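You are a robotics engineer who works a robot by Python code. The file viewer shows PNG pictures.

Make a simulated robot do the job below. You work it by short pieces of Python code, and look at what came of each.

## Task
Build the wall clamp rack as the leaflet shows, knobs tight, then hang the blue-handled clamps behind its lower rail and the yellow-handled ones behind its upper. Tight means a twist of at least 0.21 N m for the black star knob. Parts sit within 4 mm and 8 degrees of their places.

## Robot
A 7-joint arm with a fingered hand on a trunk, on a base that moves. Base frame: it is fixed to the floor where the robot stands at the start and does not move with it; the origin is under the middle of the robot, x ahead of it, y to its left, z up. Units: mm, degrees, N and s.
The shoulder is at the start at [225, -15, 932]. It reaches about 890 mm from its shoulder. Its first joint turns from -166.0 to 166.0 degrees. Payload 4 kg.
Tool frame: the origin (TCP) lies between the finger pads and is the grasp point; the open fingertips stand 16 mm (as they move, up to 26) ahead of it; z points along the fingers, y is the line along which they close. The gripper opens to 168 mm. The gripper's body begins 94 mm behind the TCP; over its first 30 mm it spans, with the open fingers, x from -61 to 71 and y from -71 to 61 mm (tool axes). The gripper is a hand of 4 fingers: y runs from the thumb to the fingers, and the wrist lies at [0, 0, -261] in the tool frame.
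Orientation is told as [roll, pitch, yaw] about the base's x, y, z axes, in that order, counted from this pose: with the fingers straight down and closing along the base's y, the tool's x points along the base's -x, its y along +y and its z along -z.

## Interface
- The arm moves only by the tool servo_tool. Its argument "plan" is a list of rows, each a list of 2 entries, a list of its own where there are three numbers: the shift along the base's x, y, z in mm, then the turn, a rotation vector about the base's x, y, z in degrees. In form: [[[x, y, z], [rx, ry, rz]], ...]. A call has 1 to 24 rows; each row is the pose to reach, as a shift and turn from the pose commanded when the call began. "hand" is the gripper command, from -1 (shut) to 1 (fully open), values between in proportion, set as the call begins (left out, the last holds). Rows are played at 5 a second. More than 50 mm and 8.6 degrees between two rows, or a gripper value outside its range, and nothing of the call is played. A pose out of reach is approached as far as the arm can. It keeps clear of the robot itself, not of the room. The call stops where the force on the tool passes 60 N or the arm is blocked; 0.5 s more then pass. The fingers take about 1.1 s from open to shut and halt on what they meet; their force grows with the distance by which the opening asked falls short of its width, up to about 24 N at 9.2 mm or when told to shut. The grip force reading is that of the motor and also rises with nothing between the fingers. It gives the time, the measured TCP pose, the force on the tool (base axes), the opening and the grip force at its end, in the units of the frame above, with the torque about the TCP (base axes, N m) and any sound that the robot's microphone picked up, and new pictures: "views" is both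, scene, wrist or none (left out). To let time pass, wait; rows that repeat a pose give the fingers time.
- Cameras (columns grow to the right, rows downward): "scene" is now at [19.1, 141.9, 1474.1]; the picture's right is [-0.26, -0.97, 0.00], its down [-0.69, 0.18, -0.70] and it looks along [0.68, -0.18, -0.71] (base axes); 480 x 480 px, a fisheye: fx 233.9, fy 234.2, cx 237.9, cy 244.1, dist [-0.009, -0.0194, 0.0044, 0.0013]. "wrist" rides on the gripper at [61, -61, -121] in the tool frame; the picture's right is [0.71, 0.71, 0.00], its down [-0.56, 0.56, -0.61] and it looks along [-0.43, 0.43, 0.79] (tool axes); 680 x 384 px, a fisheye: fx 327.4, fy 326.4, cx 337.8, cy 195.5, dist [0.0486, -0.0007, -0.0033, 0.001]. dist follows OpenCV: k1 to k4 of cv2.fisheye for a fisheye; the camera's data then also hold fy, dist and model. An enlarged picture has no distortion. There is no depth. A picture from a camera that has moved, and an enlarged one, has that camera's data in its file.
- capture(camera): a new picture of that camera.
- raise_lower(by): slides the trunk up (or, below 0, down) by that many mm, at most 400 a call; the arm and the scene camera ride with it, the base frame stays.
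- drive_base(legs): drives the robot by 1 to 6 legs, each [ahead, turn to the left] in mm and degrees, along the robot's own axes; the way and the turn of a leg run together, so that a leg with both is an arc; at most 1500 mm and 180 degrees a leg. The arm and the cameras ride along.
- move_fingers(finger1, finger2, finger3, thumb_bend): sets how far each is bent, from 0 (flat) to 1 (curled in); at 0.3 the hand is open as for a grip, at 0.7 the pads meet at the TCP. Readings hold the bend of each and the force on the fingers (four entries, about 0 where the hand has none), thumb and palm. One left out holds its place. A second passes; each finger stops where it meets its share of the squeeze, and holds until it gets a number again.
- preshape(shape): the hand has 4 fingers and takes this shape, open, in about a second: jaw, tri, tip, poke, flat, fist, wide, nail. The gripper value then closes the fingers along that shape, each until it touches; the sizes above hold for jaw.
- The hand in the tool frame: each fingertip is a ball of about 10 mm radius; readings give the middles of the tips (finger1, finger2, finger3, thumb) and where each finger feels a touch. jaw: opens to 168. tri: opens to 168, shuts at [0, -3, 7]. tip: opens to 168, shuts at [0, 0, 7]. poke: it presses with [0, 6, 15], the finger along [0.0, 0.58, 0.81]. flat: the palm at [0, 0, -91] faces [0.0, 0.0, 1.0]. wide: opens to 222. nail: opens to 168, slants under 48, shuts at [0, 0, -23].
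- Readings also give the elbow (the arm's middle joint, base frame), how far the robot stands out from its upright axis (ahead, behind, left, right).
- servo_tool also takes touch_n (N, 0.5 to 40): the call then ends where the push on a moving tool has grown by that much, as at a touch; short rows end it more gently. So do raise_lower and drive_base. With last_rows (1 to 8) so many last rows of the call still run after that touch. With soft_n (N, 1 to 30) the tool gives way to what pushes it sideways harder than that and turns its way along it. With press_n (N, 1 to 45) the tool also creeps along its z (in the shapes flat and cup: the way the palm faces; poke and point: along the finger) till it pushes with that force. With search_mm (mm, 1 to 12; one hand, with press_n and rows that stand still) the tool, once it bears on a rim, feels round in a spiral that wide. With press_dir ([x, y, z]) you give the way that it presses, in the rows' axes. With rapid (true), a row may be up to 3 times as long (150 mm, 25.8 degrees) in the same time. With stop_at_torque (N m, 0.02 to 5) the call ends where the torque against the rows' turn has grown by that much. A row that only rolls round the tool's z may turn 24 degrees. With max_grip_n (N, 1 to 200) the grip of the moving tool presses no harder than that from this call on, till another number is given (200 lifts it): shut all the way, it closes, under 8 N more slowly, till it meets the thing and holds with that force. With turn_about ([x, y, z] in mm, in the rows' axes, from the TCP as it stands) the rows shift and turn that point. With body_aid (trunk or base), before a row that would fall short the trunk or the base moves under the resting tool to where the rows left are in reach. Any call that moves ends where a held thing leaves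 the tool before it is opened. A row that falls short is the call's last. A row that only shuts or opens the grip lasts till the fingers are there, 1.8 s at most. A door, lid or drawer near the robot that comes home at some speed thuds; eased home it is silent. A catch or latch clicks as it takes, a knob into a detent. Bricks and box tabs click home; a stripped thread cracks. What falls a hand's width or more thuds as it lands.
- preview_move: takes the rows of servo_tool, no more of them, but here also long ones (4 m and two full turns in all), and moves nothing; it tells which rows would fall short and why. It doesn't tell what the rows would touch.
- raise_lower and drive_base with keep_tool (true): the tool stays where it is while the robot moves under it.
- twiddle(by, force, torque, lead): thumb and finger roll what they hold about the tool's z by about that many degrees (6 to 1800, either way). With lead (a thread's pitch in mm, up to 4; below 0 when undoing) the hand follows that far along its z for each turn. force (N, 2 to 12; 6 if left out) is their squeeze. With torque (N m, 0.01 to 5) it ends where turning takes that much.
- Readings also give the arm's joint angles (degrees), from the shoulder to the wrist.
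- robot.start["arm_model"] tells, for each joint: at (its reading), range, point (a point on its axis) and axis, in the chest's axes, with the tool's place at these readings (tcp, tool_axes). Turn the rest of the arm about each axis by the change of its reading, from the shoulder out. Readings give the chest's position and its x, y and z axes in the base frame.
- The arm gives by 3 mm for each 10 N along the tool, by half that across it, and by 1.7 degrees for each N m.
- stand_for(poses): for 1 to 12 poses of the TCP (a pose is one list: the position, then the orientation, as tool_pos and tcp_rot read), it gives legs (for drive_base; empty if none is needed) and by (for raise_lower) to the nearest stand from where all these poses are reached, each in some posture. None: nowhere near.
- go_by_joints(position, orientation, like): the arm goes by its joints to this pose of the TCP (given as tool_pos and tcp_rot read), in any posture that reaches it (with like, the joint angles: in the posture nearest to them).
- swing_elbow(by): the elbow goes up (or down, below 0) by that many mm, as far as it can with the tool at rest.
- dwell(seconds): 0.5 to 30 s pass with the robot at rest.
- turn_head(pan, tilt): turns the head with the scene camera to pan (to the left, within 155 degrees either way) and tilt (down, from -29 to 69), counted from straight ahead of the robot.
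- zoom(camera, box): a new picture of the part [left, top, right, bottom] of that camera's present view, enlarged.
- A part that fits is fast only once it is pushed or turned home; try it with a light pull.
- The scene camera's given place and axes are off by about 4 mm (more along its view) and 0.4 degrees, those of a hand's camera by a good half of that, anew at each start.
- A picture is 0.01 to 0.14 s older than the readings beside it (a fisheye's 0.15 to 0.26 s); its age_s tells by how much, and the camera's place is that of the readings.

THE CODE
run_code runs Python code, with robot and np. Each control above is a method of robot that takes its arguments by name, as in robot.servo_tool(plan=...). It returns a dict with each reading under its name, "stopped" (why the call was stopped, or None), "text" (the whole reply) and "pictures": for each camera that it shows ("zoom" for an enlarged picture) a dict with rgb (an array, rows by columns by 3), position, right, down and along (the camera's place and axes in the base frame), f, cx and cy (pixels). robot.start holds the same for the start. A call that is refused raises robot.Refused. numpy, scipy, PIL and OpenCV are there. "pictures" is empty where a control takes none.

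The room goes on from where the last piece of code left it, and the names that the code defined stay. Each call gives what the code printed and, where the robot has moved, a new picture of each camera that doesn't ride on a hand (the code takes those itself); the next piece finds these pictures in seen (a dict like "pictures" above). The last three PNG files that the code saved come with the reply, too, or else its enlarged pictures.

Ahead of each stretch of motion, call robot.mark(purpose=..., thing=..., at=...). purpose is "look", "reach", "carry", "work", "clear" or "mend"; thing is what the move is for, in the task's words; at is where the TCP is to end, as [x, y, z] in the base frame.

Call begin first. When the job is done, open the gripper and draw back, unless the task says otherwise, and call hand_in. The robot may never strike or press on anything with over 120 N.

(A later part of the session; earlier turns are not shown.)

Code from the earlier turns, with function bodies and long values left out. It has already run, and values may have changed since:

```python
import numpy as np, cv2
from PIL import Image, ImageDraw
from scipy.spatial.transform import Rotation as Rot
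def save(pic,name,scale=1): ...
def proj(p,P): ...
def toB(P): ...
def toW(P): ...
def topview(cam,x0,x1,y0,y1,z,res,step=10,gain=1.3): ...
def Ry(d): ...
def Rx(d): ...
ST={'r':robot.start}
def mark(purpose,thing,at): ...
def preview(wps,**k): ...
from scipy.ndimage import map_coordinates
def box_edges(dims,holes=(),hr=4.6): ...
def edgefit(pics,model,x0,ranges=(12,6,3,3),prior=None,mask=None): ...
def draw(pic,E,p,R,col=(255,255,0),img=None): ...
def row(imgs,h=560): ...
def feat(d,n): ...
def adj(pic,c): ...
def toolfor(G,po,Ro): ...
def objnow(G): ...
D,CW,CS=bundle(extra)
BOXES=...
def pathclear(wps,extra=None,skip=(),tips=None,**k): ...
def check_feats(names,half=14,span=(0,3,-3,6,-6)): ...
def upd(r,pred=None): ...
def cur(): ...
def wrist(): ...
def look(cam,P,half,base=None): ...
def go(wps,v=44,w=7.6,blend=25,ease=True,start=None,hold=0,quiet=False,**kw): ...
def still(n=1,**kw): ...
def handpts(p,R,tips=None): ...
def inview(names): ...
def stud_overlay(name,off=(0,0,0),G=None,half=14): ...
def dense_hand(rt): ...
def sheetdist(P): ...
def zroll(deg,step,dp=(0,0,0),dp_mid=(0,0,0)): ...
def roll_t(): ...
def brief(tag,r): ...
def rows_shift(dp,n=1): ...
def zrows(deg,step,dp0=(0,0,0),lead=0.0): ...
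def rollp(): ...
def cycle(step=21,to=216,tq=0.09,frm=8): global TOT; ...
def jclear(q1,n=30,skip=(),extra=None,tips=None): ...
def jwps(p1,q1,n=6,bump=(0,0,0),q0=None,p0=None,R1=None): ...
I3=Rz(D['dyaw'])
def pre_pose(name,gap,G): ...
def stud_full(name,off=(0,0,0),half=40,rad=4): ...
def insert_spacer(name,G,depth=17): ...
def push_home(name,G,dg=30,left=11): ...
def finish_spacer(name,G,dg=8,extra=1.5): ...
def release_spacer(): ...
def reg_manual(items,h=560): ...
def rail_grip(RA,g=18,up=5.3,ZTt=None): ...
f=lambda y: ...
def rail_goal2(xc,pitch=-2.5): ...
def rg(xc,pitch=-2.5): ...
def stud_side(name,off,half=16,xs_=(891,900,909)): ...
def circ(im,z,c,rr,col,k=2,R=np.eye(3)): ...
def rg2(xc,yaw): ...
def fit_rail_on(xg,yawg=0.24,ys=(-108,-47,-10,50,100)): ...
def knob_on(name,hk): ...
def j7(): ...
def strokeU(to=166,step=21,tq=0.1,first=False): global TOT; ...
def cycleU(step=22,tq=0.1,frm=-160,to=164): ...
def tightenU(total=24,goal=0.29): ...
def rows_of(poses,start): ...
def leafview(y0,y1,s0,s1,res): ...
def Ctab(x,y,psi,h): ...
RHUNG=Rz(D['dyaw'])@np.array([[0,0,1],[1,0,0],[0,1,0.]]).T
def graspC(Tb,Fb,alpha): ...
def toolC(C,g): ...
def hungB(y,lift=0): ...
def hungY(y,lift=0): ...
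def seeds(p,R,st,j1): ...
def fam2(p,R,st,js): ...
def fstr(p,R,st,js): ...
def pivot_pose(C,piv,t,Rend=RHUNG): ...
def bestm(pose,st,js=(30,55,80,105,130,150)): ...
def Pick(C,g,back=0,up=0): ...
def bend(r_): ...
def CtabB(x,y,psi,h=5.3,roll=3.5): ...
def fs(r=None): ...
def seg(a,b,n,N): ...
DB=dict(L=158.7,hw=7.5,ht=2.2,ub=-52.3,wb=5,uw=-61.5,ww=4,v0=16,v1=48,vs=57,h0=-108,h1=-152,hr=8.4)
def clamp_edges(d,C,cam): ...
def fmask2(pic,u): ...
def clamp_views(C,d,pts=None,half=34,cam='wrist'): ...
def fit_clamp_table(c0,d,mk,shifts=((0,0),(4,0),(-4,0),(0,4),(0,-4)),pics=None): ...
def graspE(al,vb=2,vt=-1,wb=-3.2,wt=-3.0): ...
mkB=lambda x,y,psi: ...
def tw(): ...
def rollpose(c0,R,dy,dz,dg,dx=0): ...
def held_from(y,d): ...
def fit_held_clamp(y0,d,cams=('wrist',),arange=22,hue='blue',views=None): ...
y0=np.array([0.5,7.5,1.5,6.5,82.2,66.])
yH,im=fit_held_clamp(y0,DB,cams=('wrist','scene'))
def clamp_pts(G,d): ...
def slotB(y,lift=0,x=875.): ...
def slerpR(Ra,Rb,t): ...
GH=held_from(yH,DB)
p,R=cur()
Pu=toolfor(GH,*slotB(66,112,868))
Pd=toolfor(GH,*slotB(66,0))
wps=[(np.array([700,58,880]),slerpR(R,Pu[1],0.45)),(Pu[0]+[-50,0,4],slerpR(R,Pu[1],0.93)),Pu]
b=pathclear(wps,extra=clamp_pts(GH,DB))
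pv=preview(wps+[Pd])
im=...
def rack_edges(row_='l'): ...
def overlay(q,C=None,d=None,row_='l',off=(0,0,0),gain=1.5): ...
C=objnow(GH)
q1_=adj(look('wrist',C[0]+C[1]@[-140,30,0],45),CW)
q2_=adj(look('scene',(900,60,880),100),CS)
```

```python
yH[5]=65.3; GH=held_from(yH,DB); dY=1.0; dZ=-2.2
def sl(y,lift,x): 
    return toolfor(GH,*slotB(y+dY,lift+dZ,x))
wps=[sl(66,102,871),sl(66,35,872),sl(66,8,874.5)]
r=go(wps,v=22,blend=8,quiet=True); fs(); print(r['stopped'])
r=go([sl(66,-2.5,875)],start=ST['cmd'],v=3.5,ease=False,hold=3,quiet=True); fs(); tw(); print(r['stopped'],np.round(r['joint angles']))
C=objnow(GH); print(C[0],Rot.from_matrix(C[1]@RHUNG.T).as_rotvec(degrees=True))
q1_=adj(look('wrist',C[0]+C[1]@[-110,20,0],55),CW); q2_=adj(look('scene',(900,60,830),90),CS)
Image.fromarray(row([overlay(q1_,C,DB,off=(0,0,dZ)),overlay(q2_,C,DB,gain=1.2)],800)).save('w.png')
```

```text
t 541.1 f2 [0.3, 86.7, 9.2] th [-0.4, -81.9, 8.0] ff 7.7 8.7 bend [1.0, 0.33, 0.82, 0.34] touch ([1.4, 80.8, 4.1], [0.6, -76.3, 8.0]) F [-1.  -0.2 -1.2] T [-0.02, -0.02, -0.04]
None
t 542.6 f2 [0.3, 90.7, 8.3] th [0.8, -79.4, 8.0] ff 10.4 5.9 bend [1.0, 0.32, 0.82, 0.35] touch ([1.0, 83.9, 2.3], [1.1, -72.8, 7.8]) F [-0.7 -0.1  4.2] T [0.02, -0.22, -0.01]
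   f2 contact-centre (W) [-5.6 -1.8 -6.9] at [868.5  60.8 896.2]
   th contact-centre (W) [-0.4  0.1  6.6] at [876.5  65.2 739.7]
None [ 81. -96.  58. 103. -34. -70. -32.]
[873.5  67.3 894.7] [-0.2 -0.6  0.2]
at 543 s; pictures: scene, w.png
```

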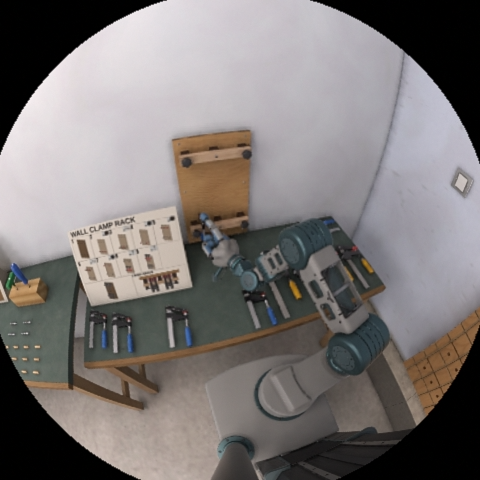

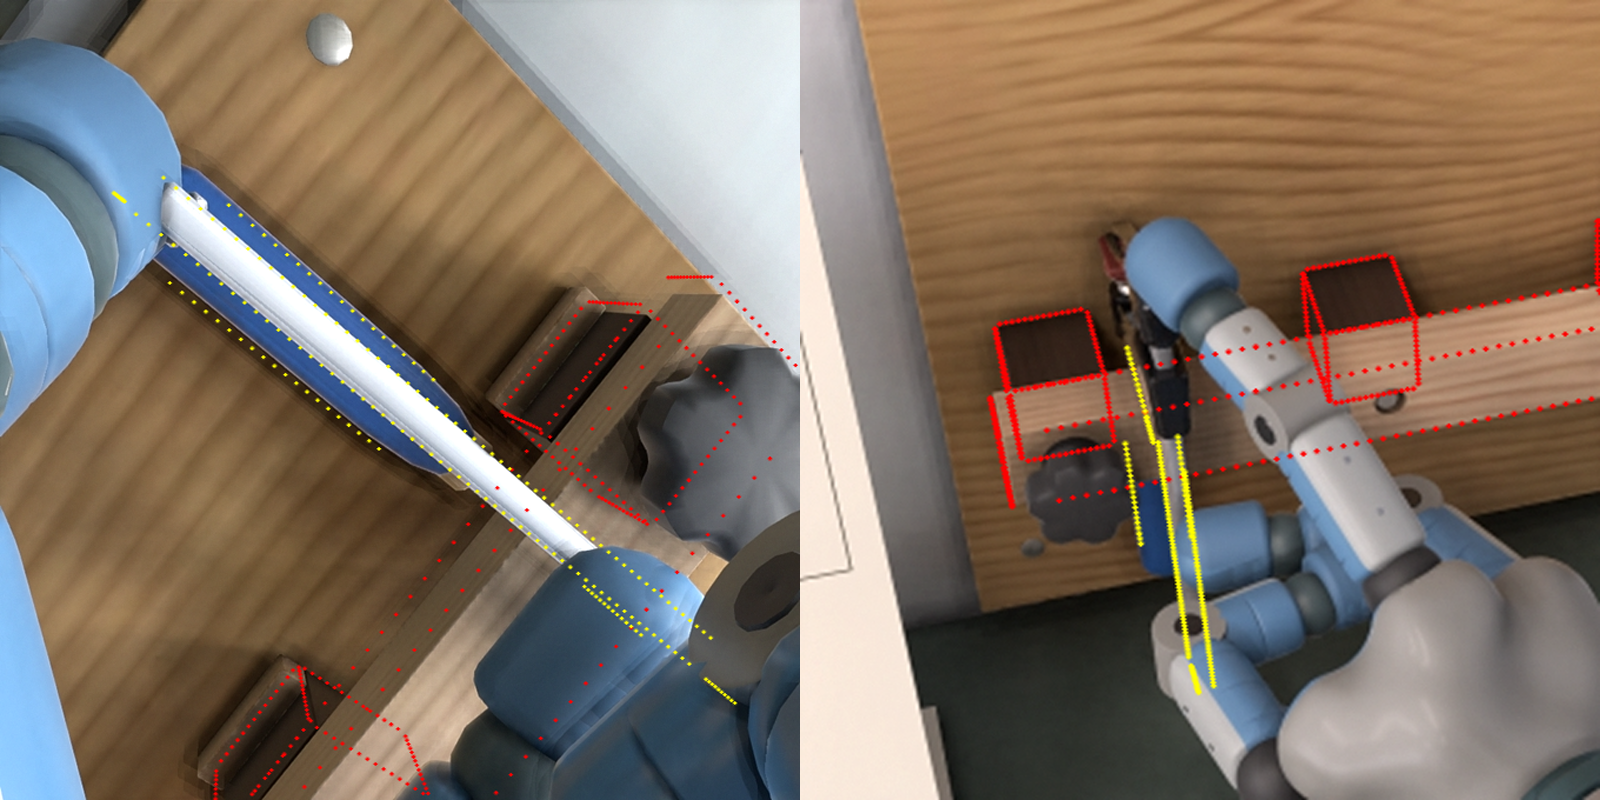

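```python
def release_clamp(up=5.5,back=55):
    p,R=cur(); mark('clear','clamp',p+[0,0,up]-back*R[:,2])
    r=upd(robot.move_fingers(finger2=0.3,thumb_bend=0.3)); fs()
    r=go([(p+[0,0,up]-1.5*R[:,2],R),(p+[0,0,up+2]-back*R[:,2],R)],v=16,blend=2,quiet=True,hold=1); fs(); print(r['stopped']); return r
r=release_clamp()
q1_=adj(look('wrist',(890,64,820),95),CW); q2_=adj(look('scene',(900,60,830),90),CS); Cn=slotB(66)
Image.fromarray(row([overlay(q1_,Cn,DB),overlay(q2_,Cn,DB,gain=1.2)],800)).save('w.png')
```

```text
t 543.9 f2 [-0.6, 94.3, 6.1] th [0.2, -91.1, 8.1] ff 0.8 0.0 bend [1.0, 0.29, 0.82, 0.3] touch ([1.4, 86.2, 5.8], None) F [-0.8 -0.3  0.8] T [0.04, -0.03, 0.05]
t 545.5 f2 [-0.2, 92.4, 7.3] th [0.2, -92.7, 7.7] ff 0.1 0.1 bend [1.0, 0.3, 0.82, 0.3] touch None F [-0.3  0.  -0.4] T [0.0, 0.0, 0.0]
None
at 546 s; pictures: scene, w.png
```

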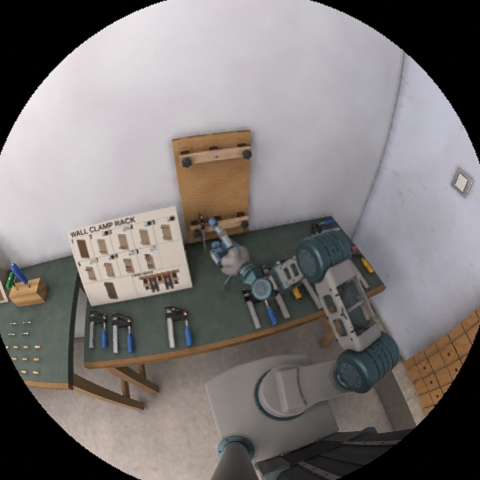

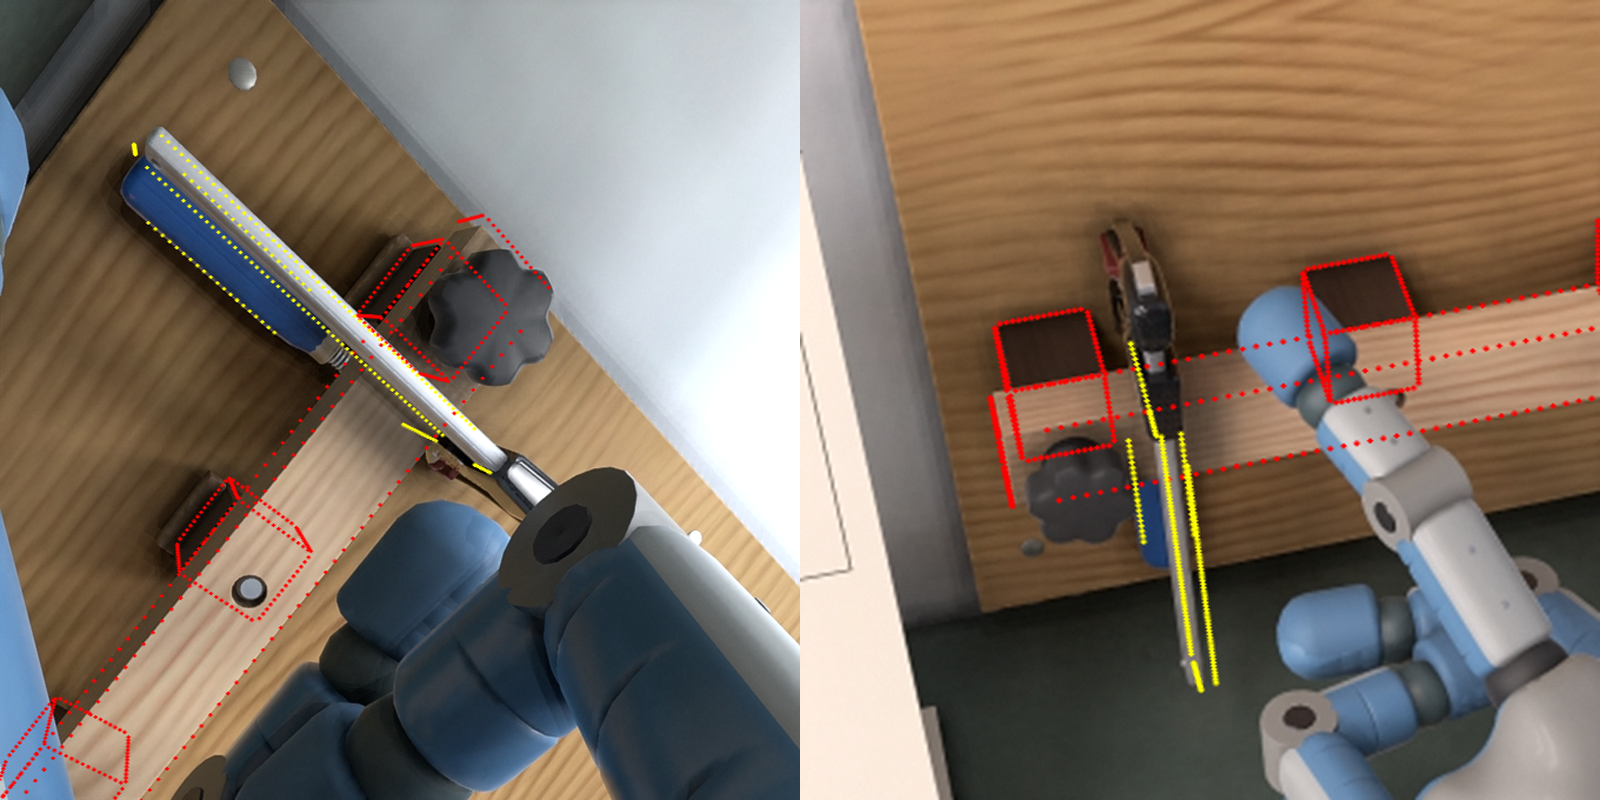

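```python
BOXES['c1']=((864,58,736),(942,76,900))
mkB=lambda x,y,psi:CtabB(x,y,psi,h=7.5,roll=0.5)
def graspE(al,vb=0,vt=-2.5,wb=-1.9,wt=-1.9): return graspC((-158.7-8.5,vb,wb),(8.5,vt,wt),al)
gE=graspE(44)
def to_pick(C,g,mid=(715,None,860),back=42,up=14,frac=0.45,**kw):
    p,R=cur(); A=Pick(C,g,back,up); m=np.array([mid[0],(p[1]+A[0][1])/2 if mid[1] is None else mid[1],mid[2]],float)
    wps=[(m,slerpR(R,A[1],frac)),A]
    b=pathclear(wps); pv=preview(wps); return wps,b,pv
cg=(665.2,-29.4,-0.3)
wps,b,pv=to_pick(mkB(*cg),gE)
if 'every row' in pv['text'] and min(v[0] for v in b.values())>12:
    mark('reach','blue-handled clamp',toolC(mkB(*cg),gE)[0])
    r=go(wps,hold=2)
    cB,im=fit_clamp_table(cg,DB,mkB); Image.fromarray(im).save('w.png')
```

```text
clear: table 16@0.0 c1 37@0.0 knL 72@0.0 lM 80@0.0 railL 82@0.0
16 rows; every row is in reach
fingertips at the last pose, as now bent (base frame): [[576.0, 107.0, 811.0], [671.0, 96.0, 753.0], [576.0, 105.0, 760.0], [488.0, 69.0, 753.0]]
t 549.7 stop: - | W [585.3   6.7 759.3] z [ 0.008 -0.701 -0.713] x [-0.011  0.713 -0.701] | F [0.3 0.1 0.2] T [-0.02  0.02  0.01]
   w 97.5 bend [1.0, 0.3, 0.82, 0.3] ff [0.0, 0.1, 0.0, 0.1, 0.1, 0.1] q [40, -108, 36, 110, 50, 70, 25]
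   tips [[-23.5, -0.3, -53.0], [-0.2, 92.4, 7.3], [11.0, 0.6, -13.8], [0.2, -92.7, 7.7]] touch None
    {'mean force': [0.2, -0.06, -0.17]}
   err [-0.3  0.1 -0.1] deg [-0.   0.1  0.2]
clamp (array([662.9, -27. ,   1.1]), 1.097348714896257, 94)
at 550 s; pictures: scene, w.png
```

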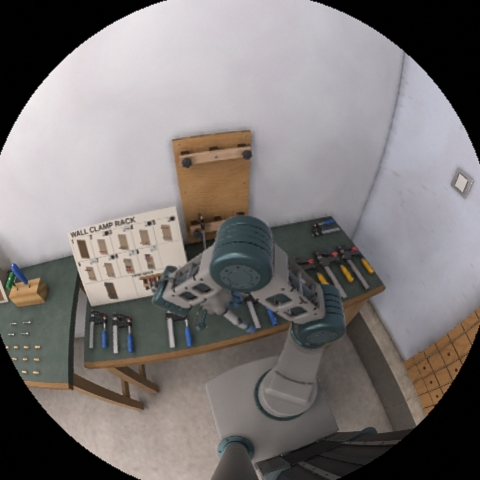

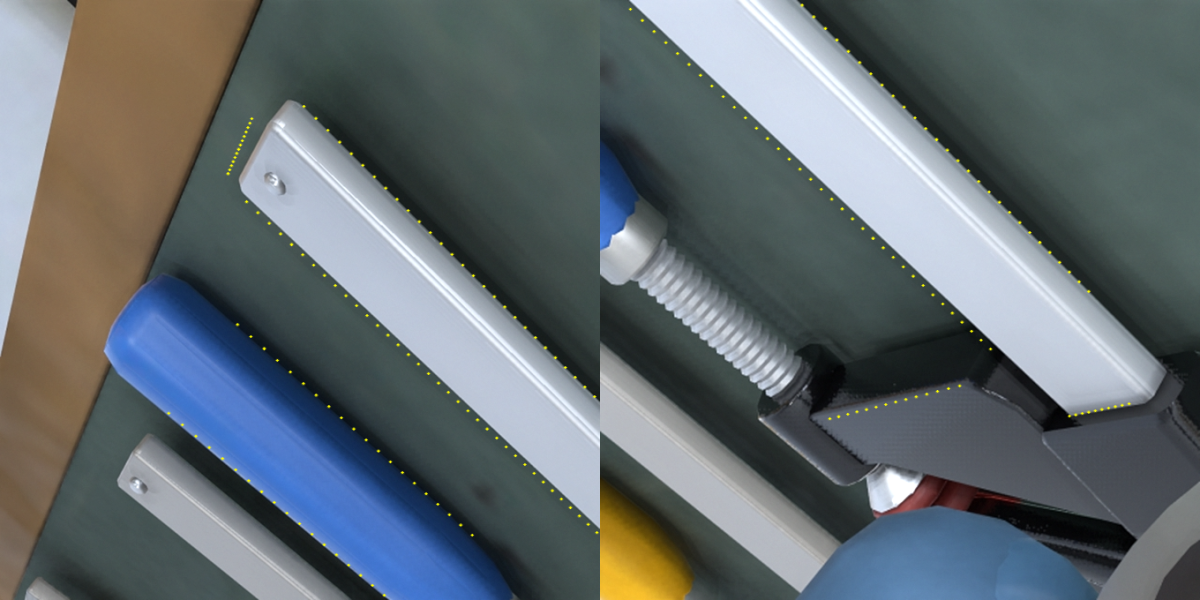

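```python
DB.update(ub=-54,uw=-63.3,ht=2.55)
def mkB(x,y,psi):
    p,R=Ctab(x,y,psi,8.3); return p,R@Ry(0.65)@Rx(-0.5)
print(mkB(0,0,0)[1][:,0])
cB,im=fit_clamp_table((664.7,-28,0.2),DB,mkB,shifts=((0,0),))
def slotB(y,lift=0,x=875.): return np.array([x-y*np.radians(D['dyaw']),y,834.6+63.3+lift]),RHUNG
def pinch_blue(c,al,f2=0.52,th=0.345,zb=710.2):
    g=graspE(al); Cf=Ctab(*c,zb-701-1.9); P=toolC(Cf,g)
    mark('reach','blue-handled clamp',P[0])
    r=go([(P[0]+[0,0,13]-4*P[1][:,2],P[1]),P],v=16,blend=5,quiet=True,hold=1); fs(); e=cur()[0]-P[0]; print('  err',e)
    if r['finger forces'][1]>0.35 or r['finger forces'][4]>0.35: print('touching'); return False
    r=upd(robot.move_fingers(finger2=f2,thumb_bend=th)); r=still(1); fs(); tw(); return True
print(cB)
ok=pinch_blue(cB,44)
Image.fromarray(im).save('w.png')
```

```text
[1. 0. 0.]
clamp (array([663.7, -25.1,   2.2]), 1.0530913172483283, 120)
[663.7 -25.1   2.2]
t 551.2 f2 [-0.2, 92.4, 7.3] th [0.2, -92.7, 7.7] ff 0.1 0.1 bend [1.0, 0.3, 0.82, 0.3] touch None F [0.5 0.6 0.6] T [0.04, 0.04, -0.01]
  err [ 0.2 -0.3 -0.7]
t 552.7 f2 [0.0, 86.4, 9.6] th [0.2, -84.6, 6.8] ff 9.8 9.9 bend [1.0, 0.33, 0.82, 0.34] touch ([0.4, 80.9, 8.3], [0.8, -79.2, 6.9]) F [-1.1  0.8  2.2] T [-0.02, -0.11, -0.03]
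   f2 contact-centre (W) [-5.6  0.9  0.6] at [665.  -22.4 709.1]
   th contact-centre (W) [ 5.4  0.6 -0.4] at [505.  -28.7 708.7]
at 553 s; pictures: scene, w.png
```

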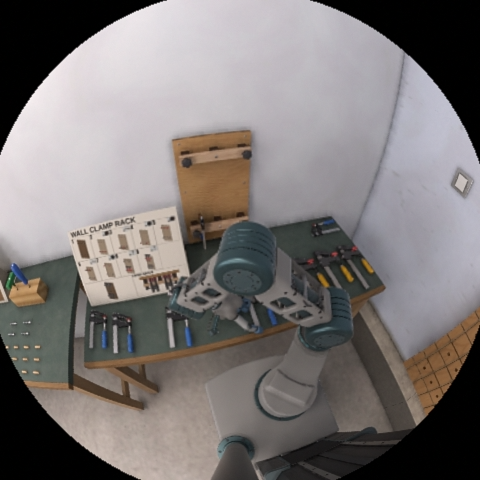

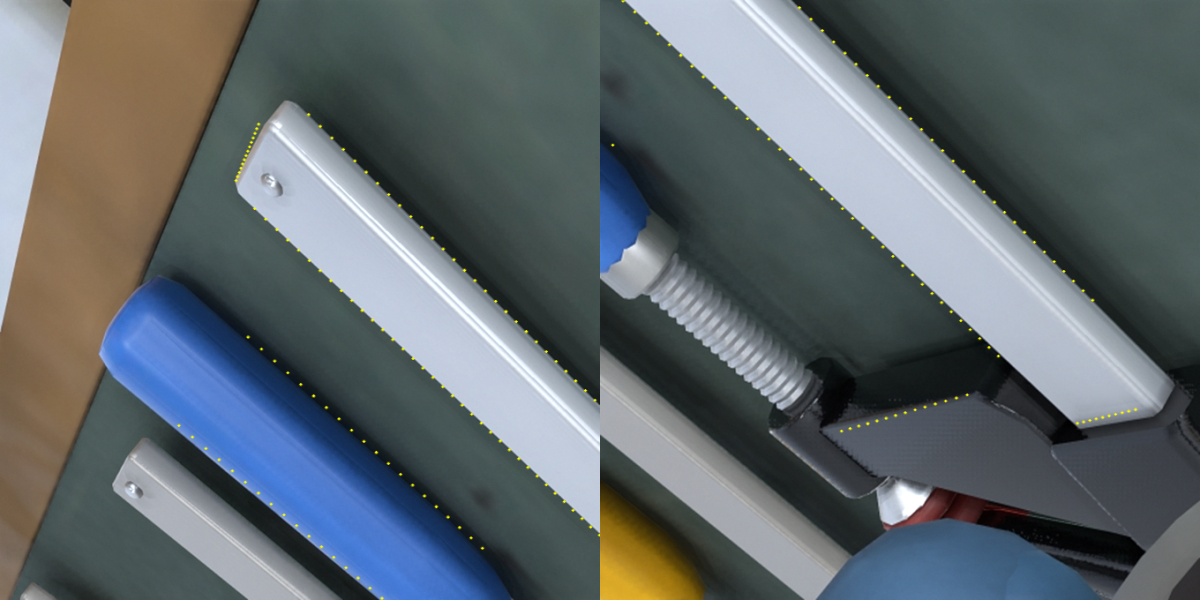

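```python
def mkB(x,y,psi):
    p,R=Ctab(x,y,psi,6.7); return p,R@Ry(-0.65)@Rx(-0.5)
def lift_roll(al,slot):
    p,R=cur(); c0=p+R@[0,0,7]; vd=np.cross(R[:,1],[0,0,1.])
    def rp(dv,dz,dg,du=0):
        Rn=Rot.from_rotvec(R[:,1]*dg,degrees=True).as_matrix()@R; return c0+vd*dv+R[:,1]*du+[0,0,dz]-Rn@[0,0,7],Rn
    wps=[rp(1,14,0),rp(3,28,0),rp(7,40,6),rp(10,52,al*0.5),rp(12,66,al-2,5),rp(12,88,al+8,15)]
    mark('carry','blue-handled clamp',slotB(slot)[0]+[0,0,-80])
    pv=preview(wps,v=11,w=6,blend=6)
    if 'every row' not in pv['text']: return None
    r=go(wps,v=11,w=6,blend=6,hold=2,quiet=True); fs(); tw(); print(r['stopped'],np.round(r['joint angles'])); return r
def y0_now(al):
    tc=ST['r']['touch']; return np.array([0.5,7.5,1.0,7.0,(tc[1][1]+tc[3][1])/2+DB['L']/2,al])
r=lift_roll(44,46.5)
if r and not r['stopped']:
    y0=y0_now(68); yH,im=fit_held_clamp(y0,DB,cams=('wrist','scene'),arange=30); Image.fromarray(im).save('w.png')
```

```text
14 rows; every row is in reach
fingertips at the last pose, as now bent (base frame): [[605.0, 14.0, 852.0], [684.0, 62.0, 795.0], [598.0, 53.0, 819.0], [516.0, 29.0, 796.0]]
t 556.3 f2 [0.3, 72.5, 13.1] th [0.2, -84.6, 6.8] ff 0.1 0.1 bend [1.0, 0.4, 0.82, 0.34] touch None F [-0.2  0.   0.5] T [-0.01, -0.02, 0.03]
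stopped in row 16: the held thing left the tool; the commanded pose is now the measured one [ 80. -97.   8. 119. -12.  51.  22.]
at 556 s; pictures: scene
```

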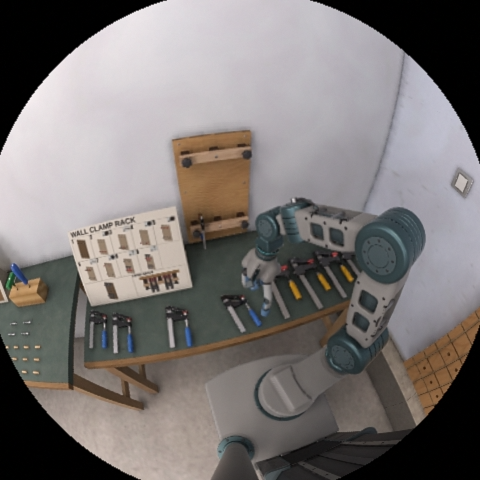

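```python
print(ST['r']['text'][-500:])
Image.fromarray(topview('scene',470,790,-260,140,712,0.35,step=20,gain=1.5)).save('t.png'); save(wrist(),'w.png',2)
```

```text
1.0, 22.3]
elbow: [380.2, -109.2, 1205.0]
joints allow a turn about the tool's z of: [150.0, -190.0]
trunk travel left (down, up): [-432.0, 158.0]
robot x, y, heading: [209.8, 17.4, 6.9]
stands out: [477.0, 255.0, 267.0, 267.0]
chest position: [208.0, 15.0, 947.5]
chest axes: [[0.9926, 0.1216, 0.0], [-0.1216, 0.9926, 0.0], [0.0, 0.0, 1.0]]
head pan, tilt: [-15.1, 45.3]
stops so far: 1, the hardest at 68 N
stopped in row 16: the held thing left the tool; the commanded pose is now the measured one
at 556 s; pictures: t.png, w.png
```

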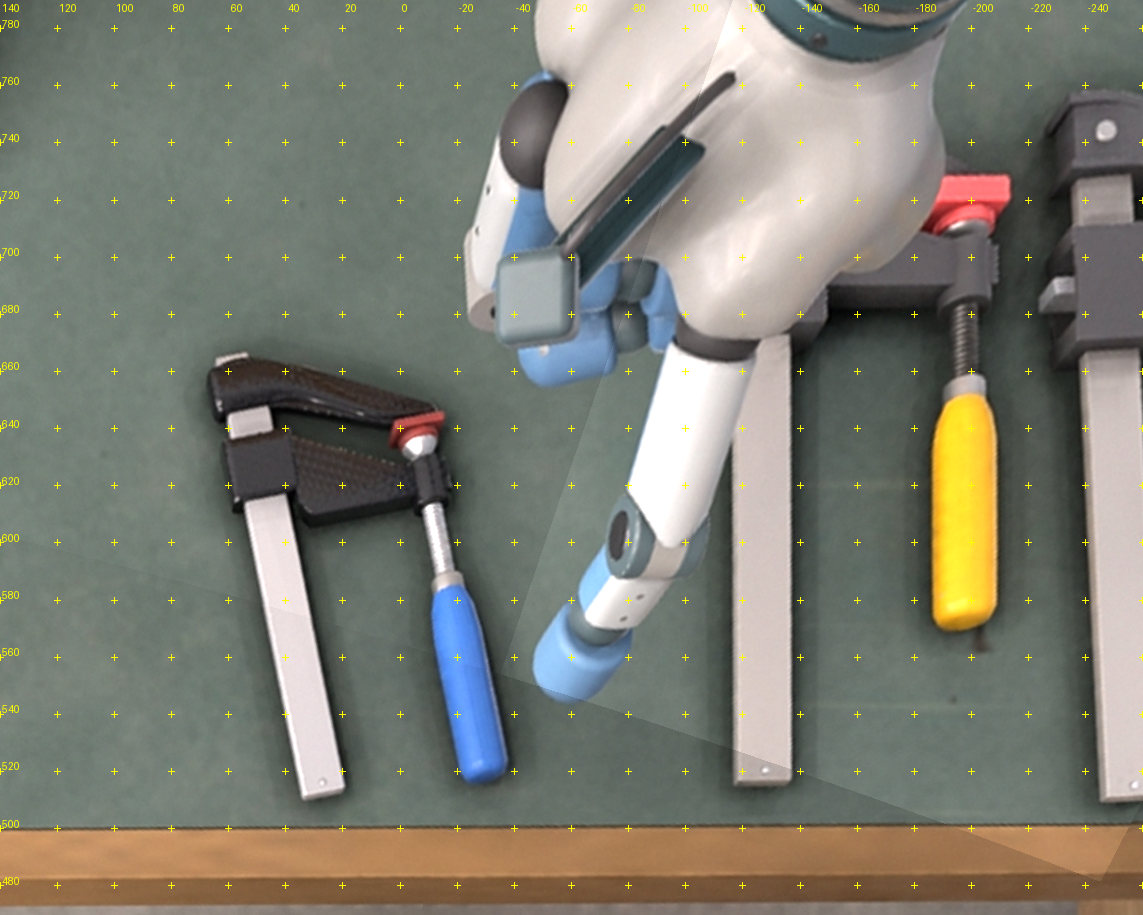

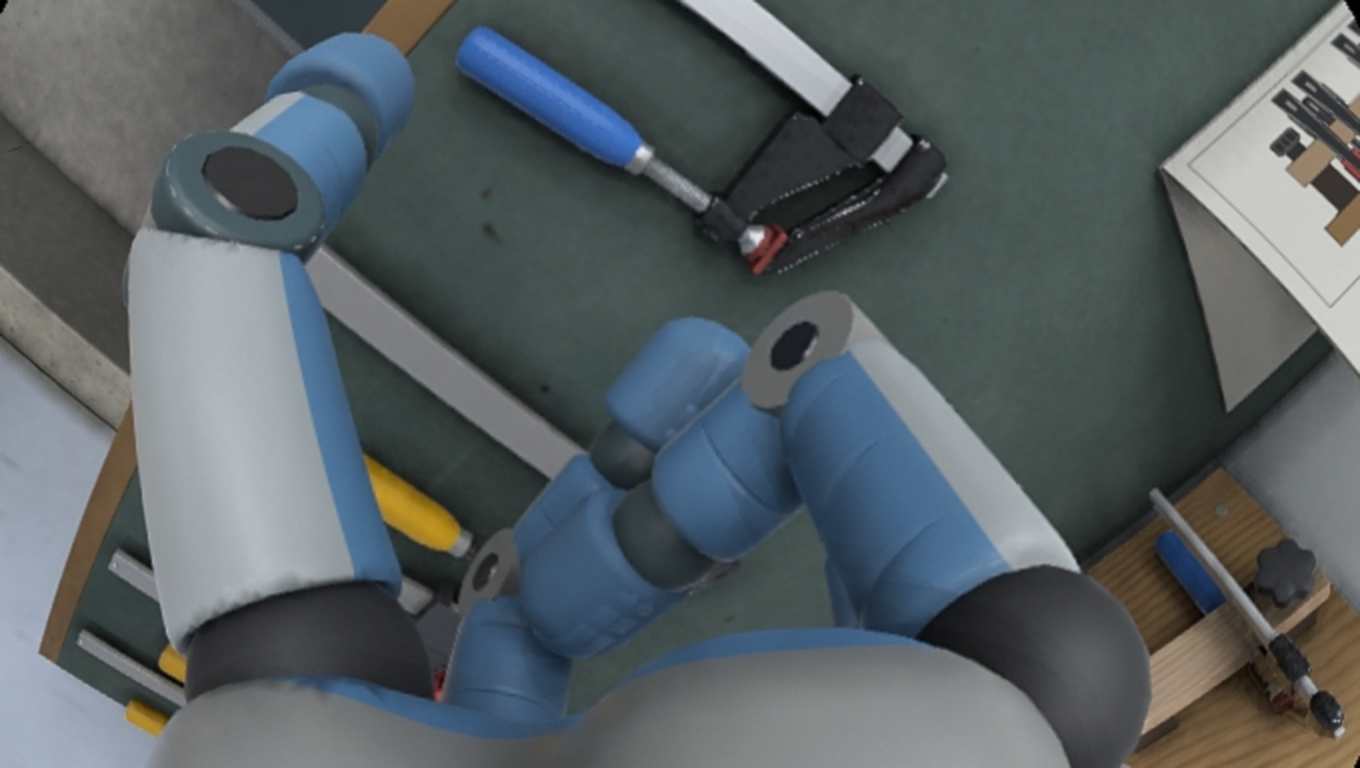

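```python
import inspect
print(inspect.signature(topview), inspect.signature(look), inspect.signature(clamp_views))
print(cur(), ST['r']['bend'], ST['r']['joint angles'])
def graspE(al,vb=2.0,vt=0.5,wb=-1.9,wt=-1.9): return graspC((-158.7-8.5,vb,wb),(8.5,vt,wt),al)
c0=(662,52.5,12); C=mkB(*c0)
qs=[adj(look('scene',C[0]+C[1]@np.array(pt),50),CS) for pt in [(-136,25,0),(-30,25,0)]]
c,im=fit_clamp_table(c0,DB,mkB,pics=qs); save(im,'a.png')
gE=graspE(42)
print(Pick(mkB(*c),gE,42,14))
```

```text
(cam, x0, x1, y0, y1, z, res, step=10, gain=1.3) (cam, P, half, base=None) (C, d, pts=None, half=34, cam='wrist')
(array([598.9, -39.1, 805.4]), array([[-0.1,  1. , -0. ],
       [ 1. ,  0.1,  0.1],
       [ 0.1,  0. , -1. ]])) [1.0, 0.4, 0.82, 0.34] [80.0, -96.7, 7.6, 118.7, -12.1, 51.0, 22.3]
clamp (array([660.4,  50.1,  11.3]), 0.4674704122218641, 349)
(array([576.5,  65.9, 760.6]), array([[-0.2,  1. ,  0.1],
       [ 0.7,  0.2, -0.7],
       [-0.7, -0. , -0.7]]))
at 556 s; pictures: a.png
```

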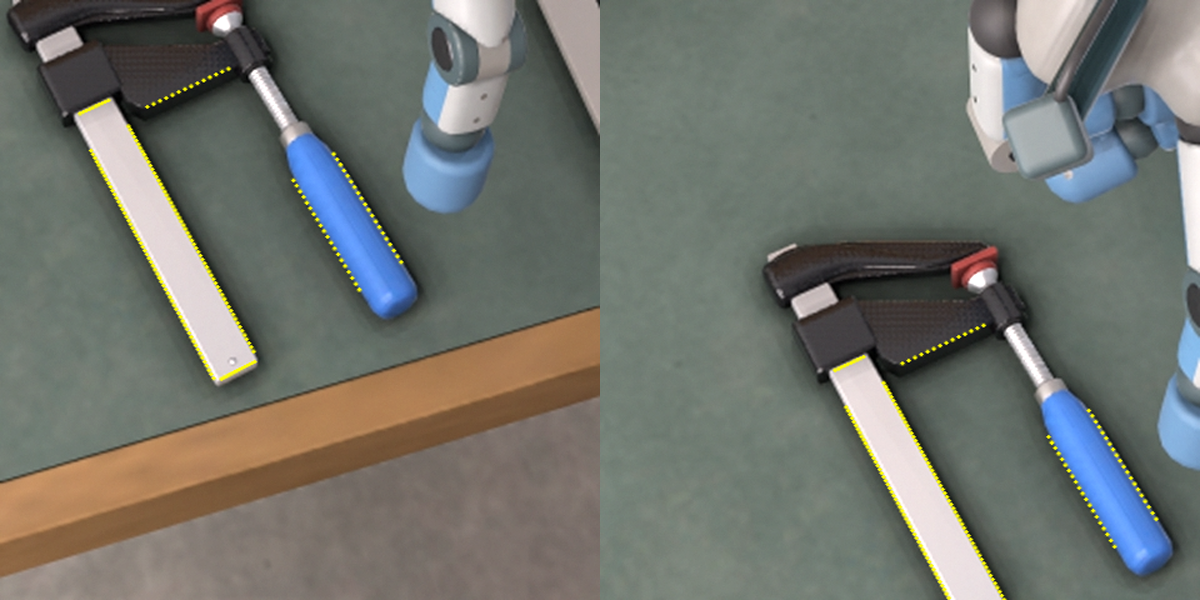

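```python
cS=c.copy()
A=Pick(mkB(*cS),gE,42,14); P=toolC(mkB(*cS),gE)
print(pathclear([A])); pv=preview([A]); print(pv['text'][:200])
mark('mend','blue-handled clamp',P[0])
r=upd(robot.move_fingers(finger2=0.3,thumb_bend=0.3,finger3=0.83))
r=go([A],hold=2,quiet=True); print(r['stopped'],r['joint angles']); fs()
c,im=fit_clamp_table(cS,DB,mkB); save(im,'a.png')
qs=[adj(look('scene',C[0]+C[1]@np.array(pt),50),CS) for pt in [(-136,25,0),(-30,25,0)]]
save(row([q['rgb'] for q in qs],500),'b.png')
```

```text
clear: table 39@1.0 leaf 110@1.0 knR 194@0.0 c1 195@0.3 lR 204@0.0
{'lL': (np.float64(213.95829975590712), 0.5517241379310345), 'lM': (np.float64(209.6422774097714), 0.0), 'lR': (np.float64(204.4198546455712), 0.0), 'uL': (np.float64(258.512543119003), 0.27586206896551724), 'uM': (np.float64(253.81754253860726), 0.034482758620689655), 'uR': (np.float64(238.2427659192063), 0.0), 'spL': (np.float64(244.8530616685225), 0.4482758620689655), 'spR': (np.float64(232.5802083770613), 0.0), 'spM': (np.float64(228.95003878765044), 0.0), 'railL': (np.float64(209.09928959603516), 0.0), 'knR': (np.float64(193.94366024699335), 0.0), 'knL': (np.float64(206.01284007485356), 0.4827586206896552), 'usL': (np.float64(283.8628635557046), 0.2413793103448276), 'usM': (np.float64(268.80719191579175), 0.0), 'usR': (np.float64(265.7054625804789), 0.0), 'railU': (np.float64(248.3497663363064), 0.0), 'knUL': (np.float64(247.86819440400365), 0.2413793103448276), 'knUR': (np.float64(228.7480212390601), 0.0), 'c1': (np.float64(194.55003243203132), 0.3448275862068966), 'leaf': (np.float64(110.4005364961446), 0.9655172413793104), 'board': (np.float64(261.87190553876076), 0.0), 'table': (np.float64(38.6523778346409), 0.9655172413793104)}
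9 rows; every row is in reach
fingertips at the last pose, as now bent (base frame): [[557.0, 162.0, 814.0], [633.0, 160.0, 750.0], [557.0, 161.0, 763.0], [484.0, 111.0, 756.0]]
every row is in reach
fingertips at the last pose, as now bent (base frame): [[557.0, 162.0, 814.0], [633.0, 160.0, 750.0], [557.0, 161.0, 763.0], [484.0, 111.0, 756.0]]
None [29.9, -108.5, 34.4, 110.2, 48.6, 68.8, 25.1]
t 559.7 f2 [0.5, 95.3, 7.4] th [0.4, -92.5, 7.3] ff 0.1 0.0 bend [1.0, 0.3, 0.82, 0.29] touch None F [0.1 0.  0.3] T [0.01, -0.02, 0.02]
clamp (array([660.6,  52.4,  11. ]), 1.0097272414347351, 117)
at 560 s; pictures: scene, a.png, b.png
```

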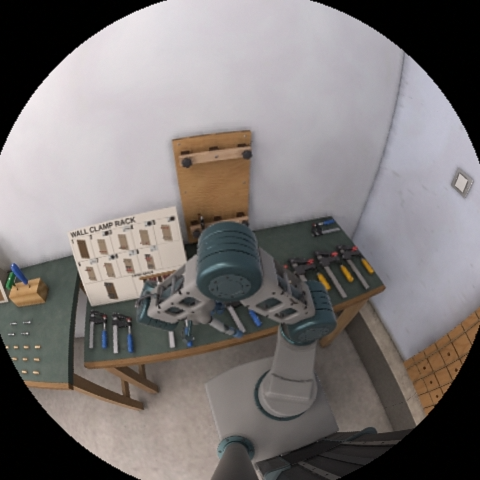

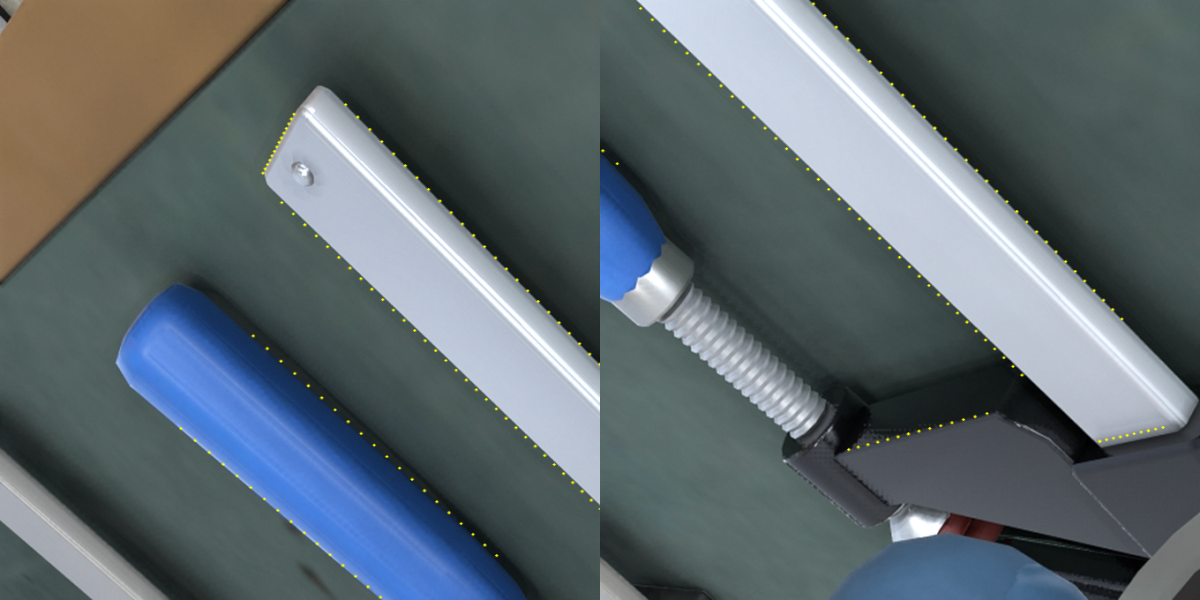

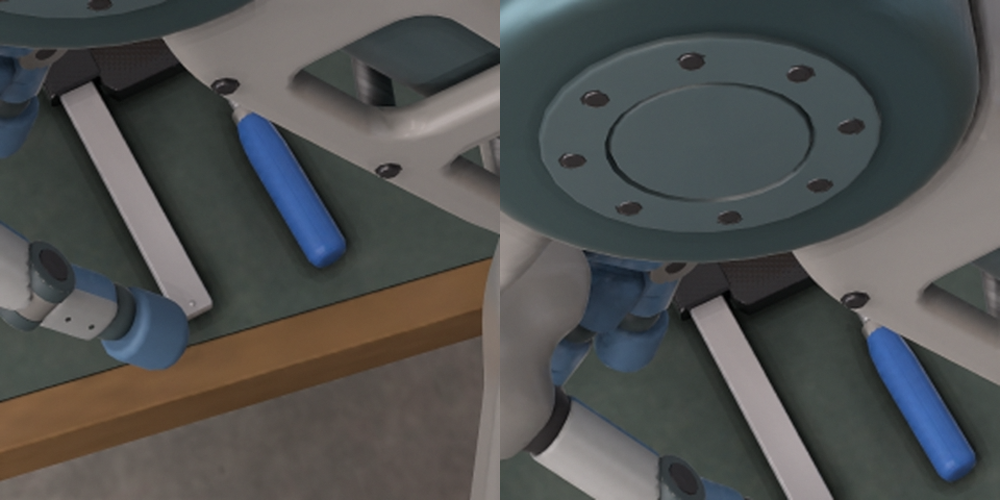

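```python
c=np.array([660.5,50.6,11.1])
ok=pinch_blue(c,42)
if ok:
    p,R=cur(); C=mkB(*c); tc=ST['r']['touch']
    for i in (1,3):
        if tc[i] is not None: print(C[1].T@(p+R@tc[i]-C[0]), C[1].T@(p+R@ST['r']['fingertips'][i]-C[0]))
    qs=clamp_views(C,DB,pts=[(-158,0,0),(-5,0,0)],half=30)
    save(row([q['rgb'] for q in qs],600),'a.png')
```

```text
t 561.1 f2 [0.5, 95.3, 7.4] th [0.4, -92.5, 7.3] ff 0.1 0.0 bend [1.0, 0.3, 0.82, 0.29] touch None F [-0.2  0.3 -0.1] T [0.04, -0.04, -0.01]
  err [-0.3  0.1 -0.3]
t 562.7 f2 [0.2, 87.7, 8.7] th [0.0, -85.5, 7.7] ff 9.5 10.0 bend [1.0, 0.32, 0.82, 0.33] touch ([0.2, 81.1, 6.0], [0.6, -77.2, 8.4]) F [-1.4  0.6  2.6] T [0.0, -0.12, 0.01]
   f2 contact-centre (W) [-6.8  0.4  2. ] at [661.6  50.9 710.7]
   th contact-centre (W) [ 8.1  1.6 -1. ] at [506.8  17.7 709.3]
[ 1.1 -0.  -3. ] [ 7.7  1.7 -1. ]
[-157.2    2.6    0.2] [-165.5    2.7   -0.6]
at 563 s; pictures: scene, a.png
```

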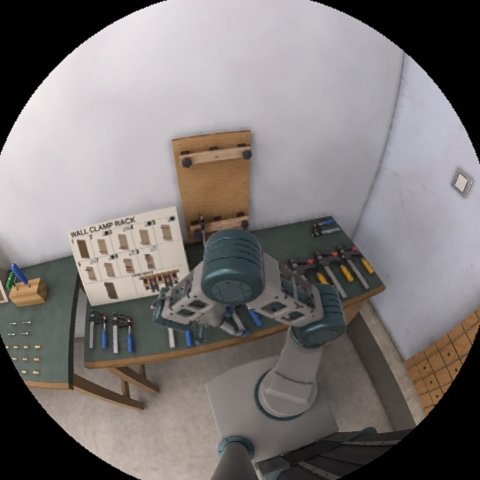

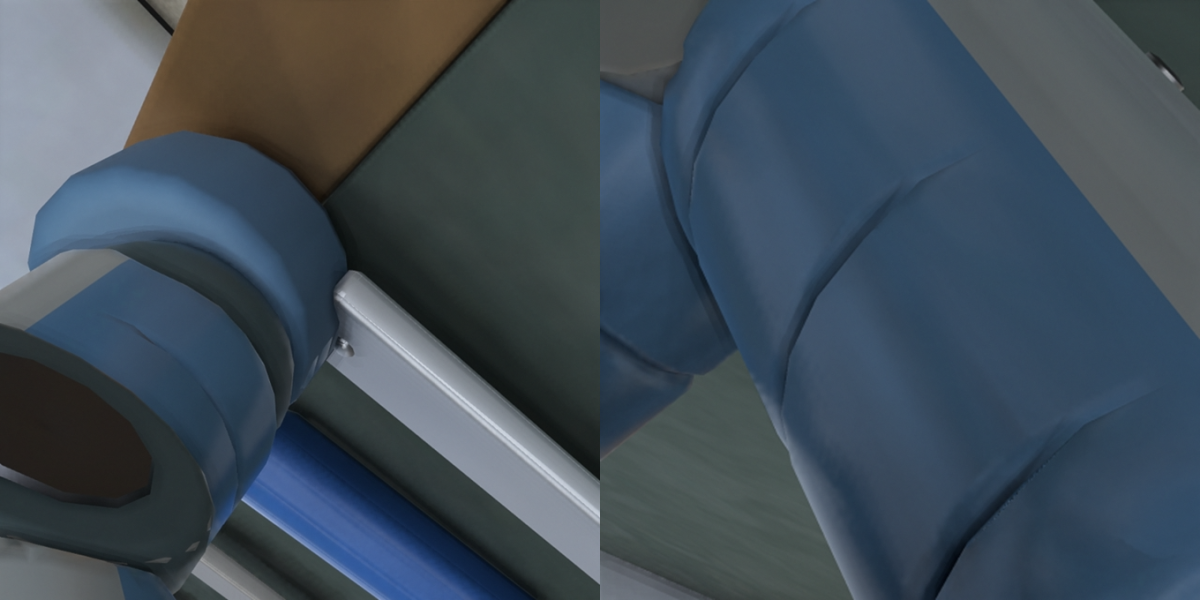

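```python
p,R=cur(); p_0,R_0=p.copy(),R.copy()
mark('carry','blue-handled clamp',slotB(46.5)[0]+[0,0,-80])
vd=np.cross(R[:,1],[0,0,1.])
r=go([(p+[0,0,20]+1.5*vd,R)],v=6,hold=1,quiet=True); fs(); tw()
y,im=fit_held_clamp(y0_now(60),DB,arange=22); save(im,'a.png')
```

```text
t 564.3 f2 [0.4, 88.5, 8.7] th [-0.5, -83.9, 7.6] ff 9.2 9.1 bend [1.0, 0.32, 0.82, 0.33] touch ([0.0, 80.3, 7.2], [0.9, -76.8, 8.9]) F [-0.1 -0.6 -1.8] T [0.06, 0.02, 0.0]
   f2 contact-centre (W) [-8.2 -1.   1.4] at [661.4  48.7 729.5]
   th contact-centre (W) [ 6.9  1.6 -1.9] at [507.6  16.4 728.7]
held [ 3.6  8.9  3.4  8.1 81.1 53.7] shift [3.4 2.7] scan 54.5 0.36 101
at 564 s; pictures: scene, a.png
```

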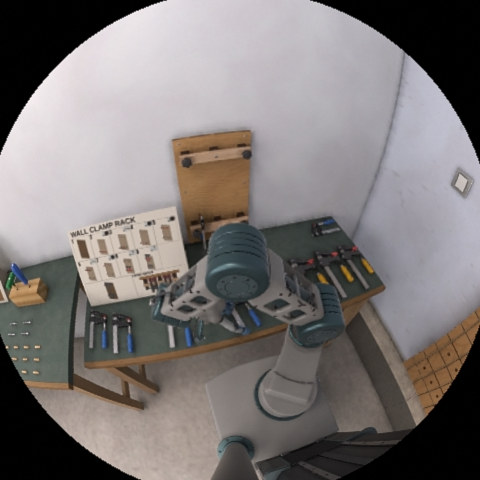

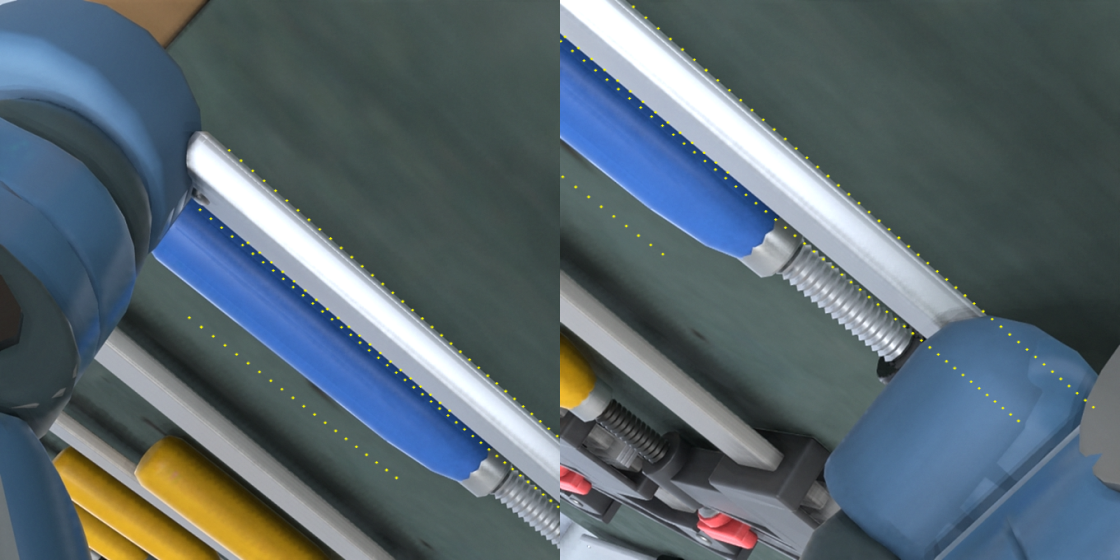

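```python
Ch=objnow(held_from(y,DB))
q1=clamp_views(Ch,DB,pts=[(-150,0,0),(-60,0,0)],half=22)
T=[]
for i in range(3):
    r=upd(robot.dwell(seconds=0.6)); T.append(np.r_[np.array(r['touch'][1])-r['fingertips'][1],np.array(r['touch'][3])-r['fingertips'][3]]); fs()
print(np.mean(T,0))
q2=clamp_views(Ch,DB,pts=[(-150,0,0),(-60,0,0)],half=22)
for a,b in zip(q1,q2):
    ga,gb=[cv2.cvtColor(k['rgb'],cv2.COLOR_RGB2GRAY).astype('f4') for k in (a,b)]
    print(cv2.phaseCorrelate(ga,gb),a['rgb'].shape)
save(np.vstack([row([k['rgb'] for k in q1],450),row([k['rgb'] for k in q2],450)]),'a.png')
```

```text
t 564.9 f2 [0.4, 88.5, 8.7] th [-0.5, -83.9, 7.6] ff 9.2 9.1 bend [1.0, 0.32, 0.82, 0.33] touch ([0.3, 80.9, 7.1], [0.9, -76.7, 8.7]) F [ 0.3 -0.1 -1.8] T [0.05, 0.01, 0.01]
t 565.5 f2 [0.4, 88.5, 8.7] th [-0.5, -83.9, 7.6] ff 9.2 9.1 bend [1.0, 0.32, 0.82, 0.33] touch ([-0.1, 81.3, 6.9], [1.2, -77.7, 9.4]) F [-0.   0.2 -1.5] T [0.06, 0.03, 0.01]
t 566.1 f2 [0.4, 88.5, 8.7] th [-0.5, -83.9, 7.6] ff 9.1 9.0 bend [1.0, 0.32, 0.82, 0.33] touch ([-0.1, 81.5, 7.3], [1.0, -77.3, 8.5]) F [-0.3  0.1 -1.5] T [0.02, 0.05, -0.02]
[-0.4 -7.3 -1.6  1.5  6.7  1.3]
((1.204010568631361, -0.44418185442543745), 0.7912199670297129) (680, 680, 3)
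((0.35604375920041775, -0.8290562910612493), 0.846588717331121) (680, 680, 3)
at 566 s; pictures: scene, a.png
```

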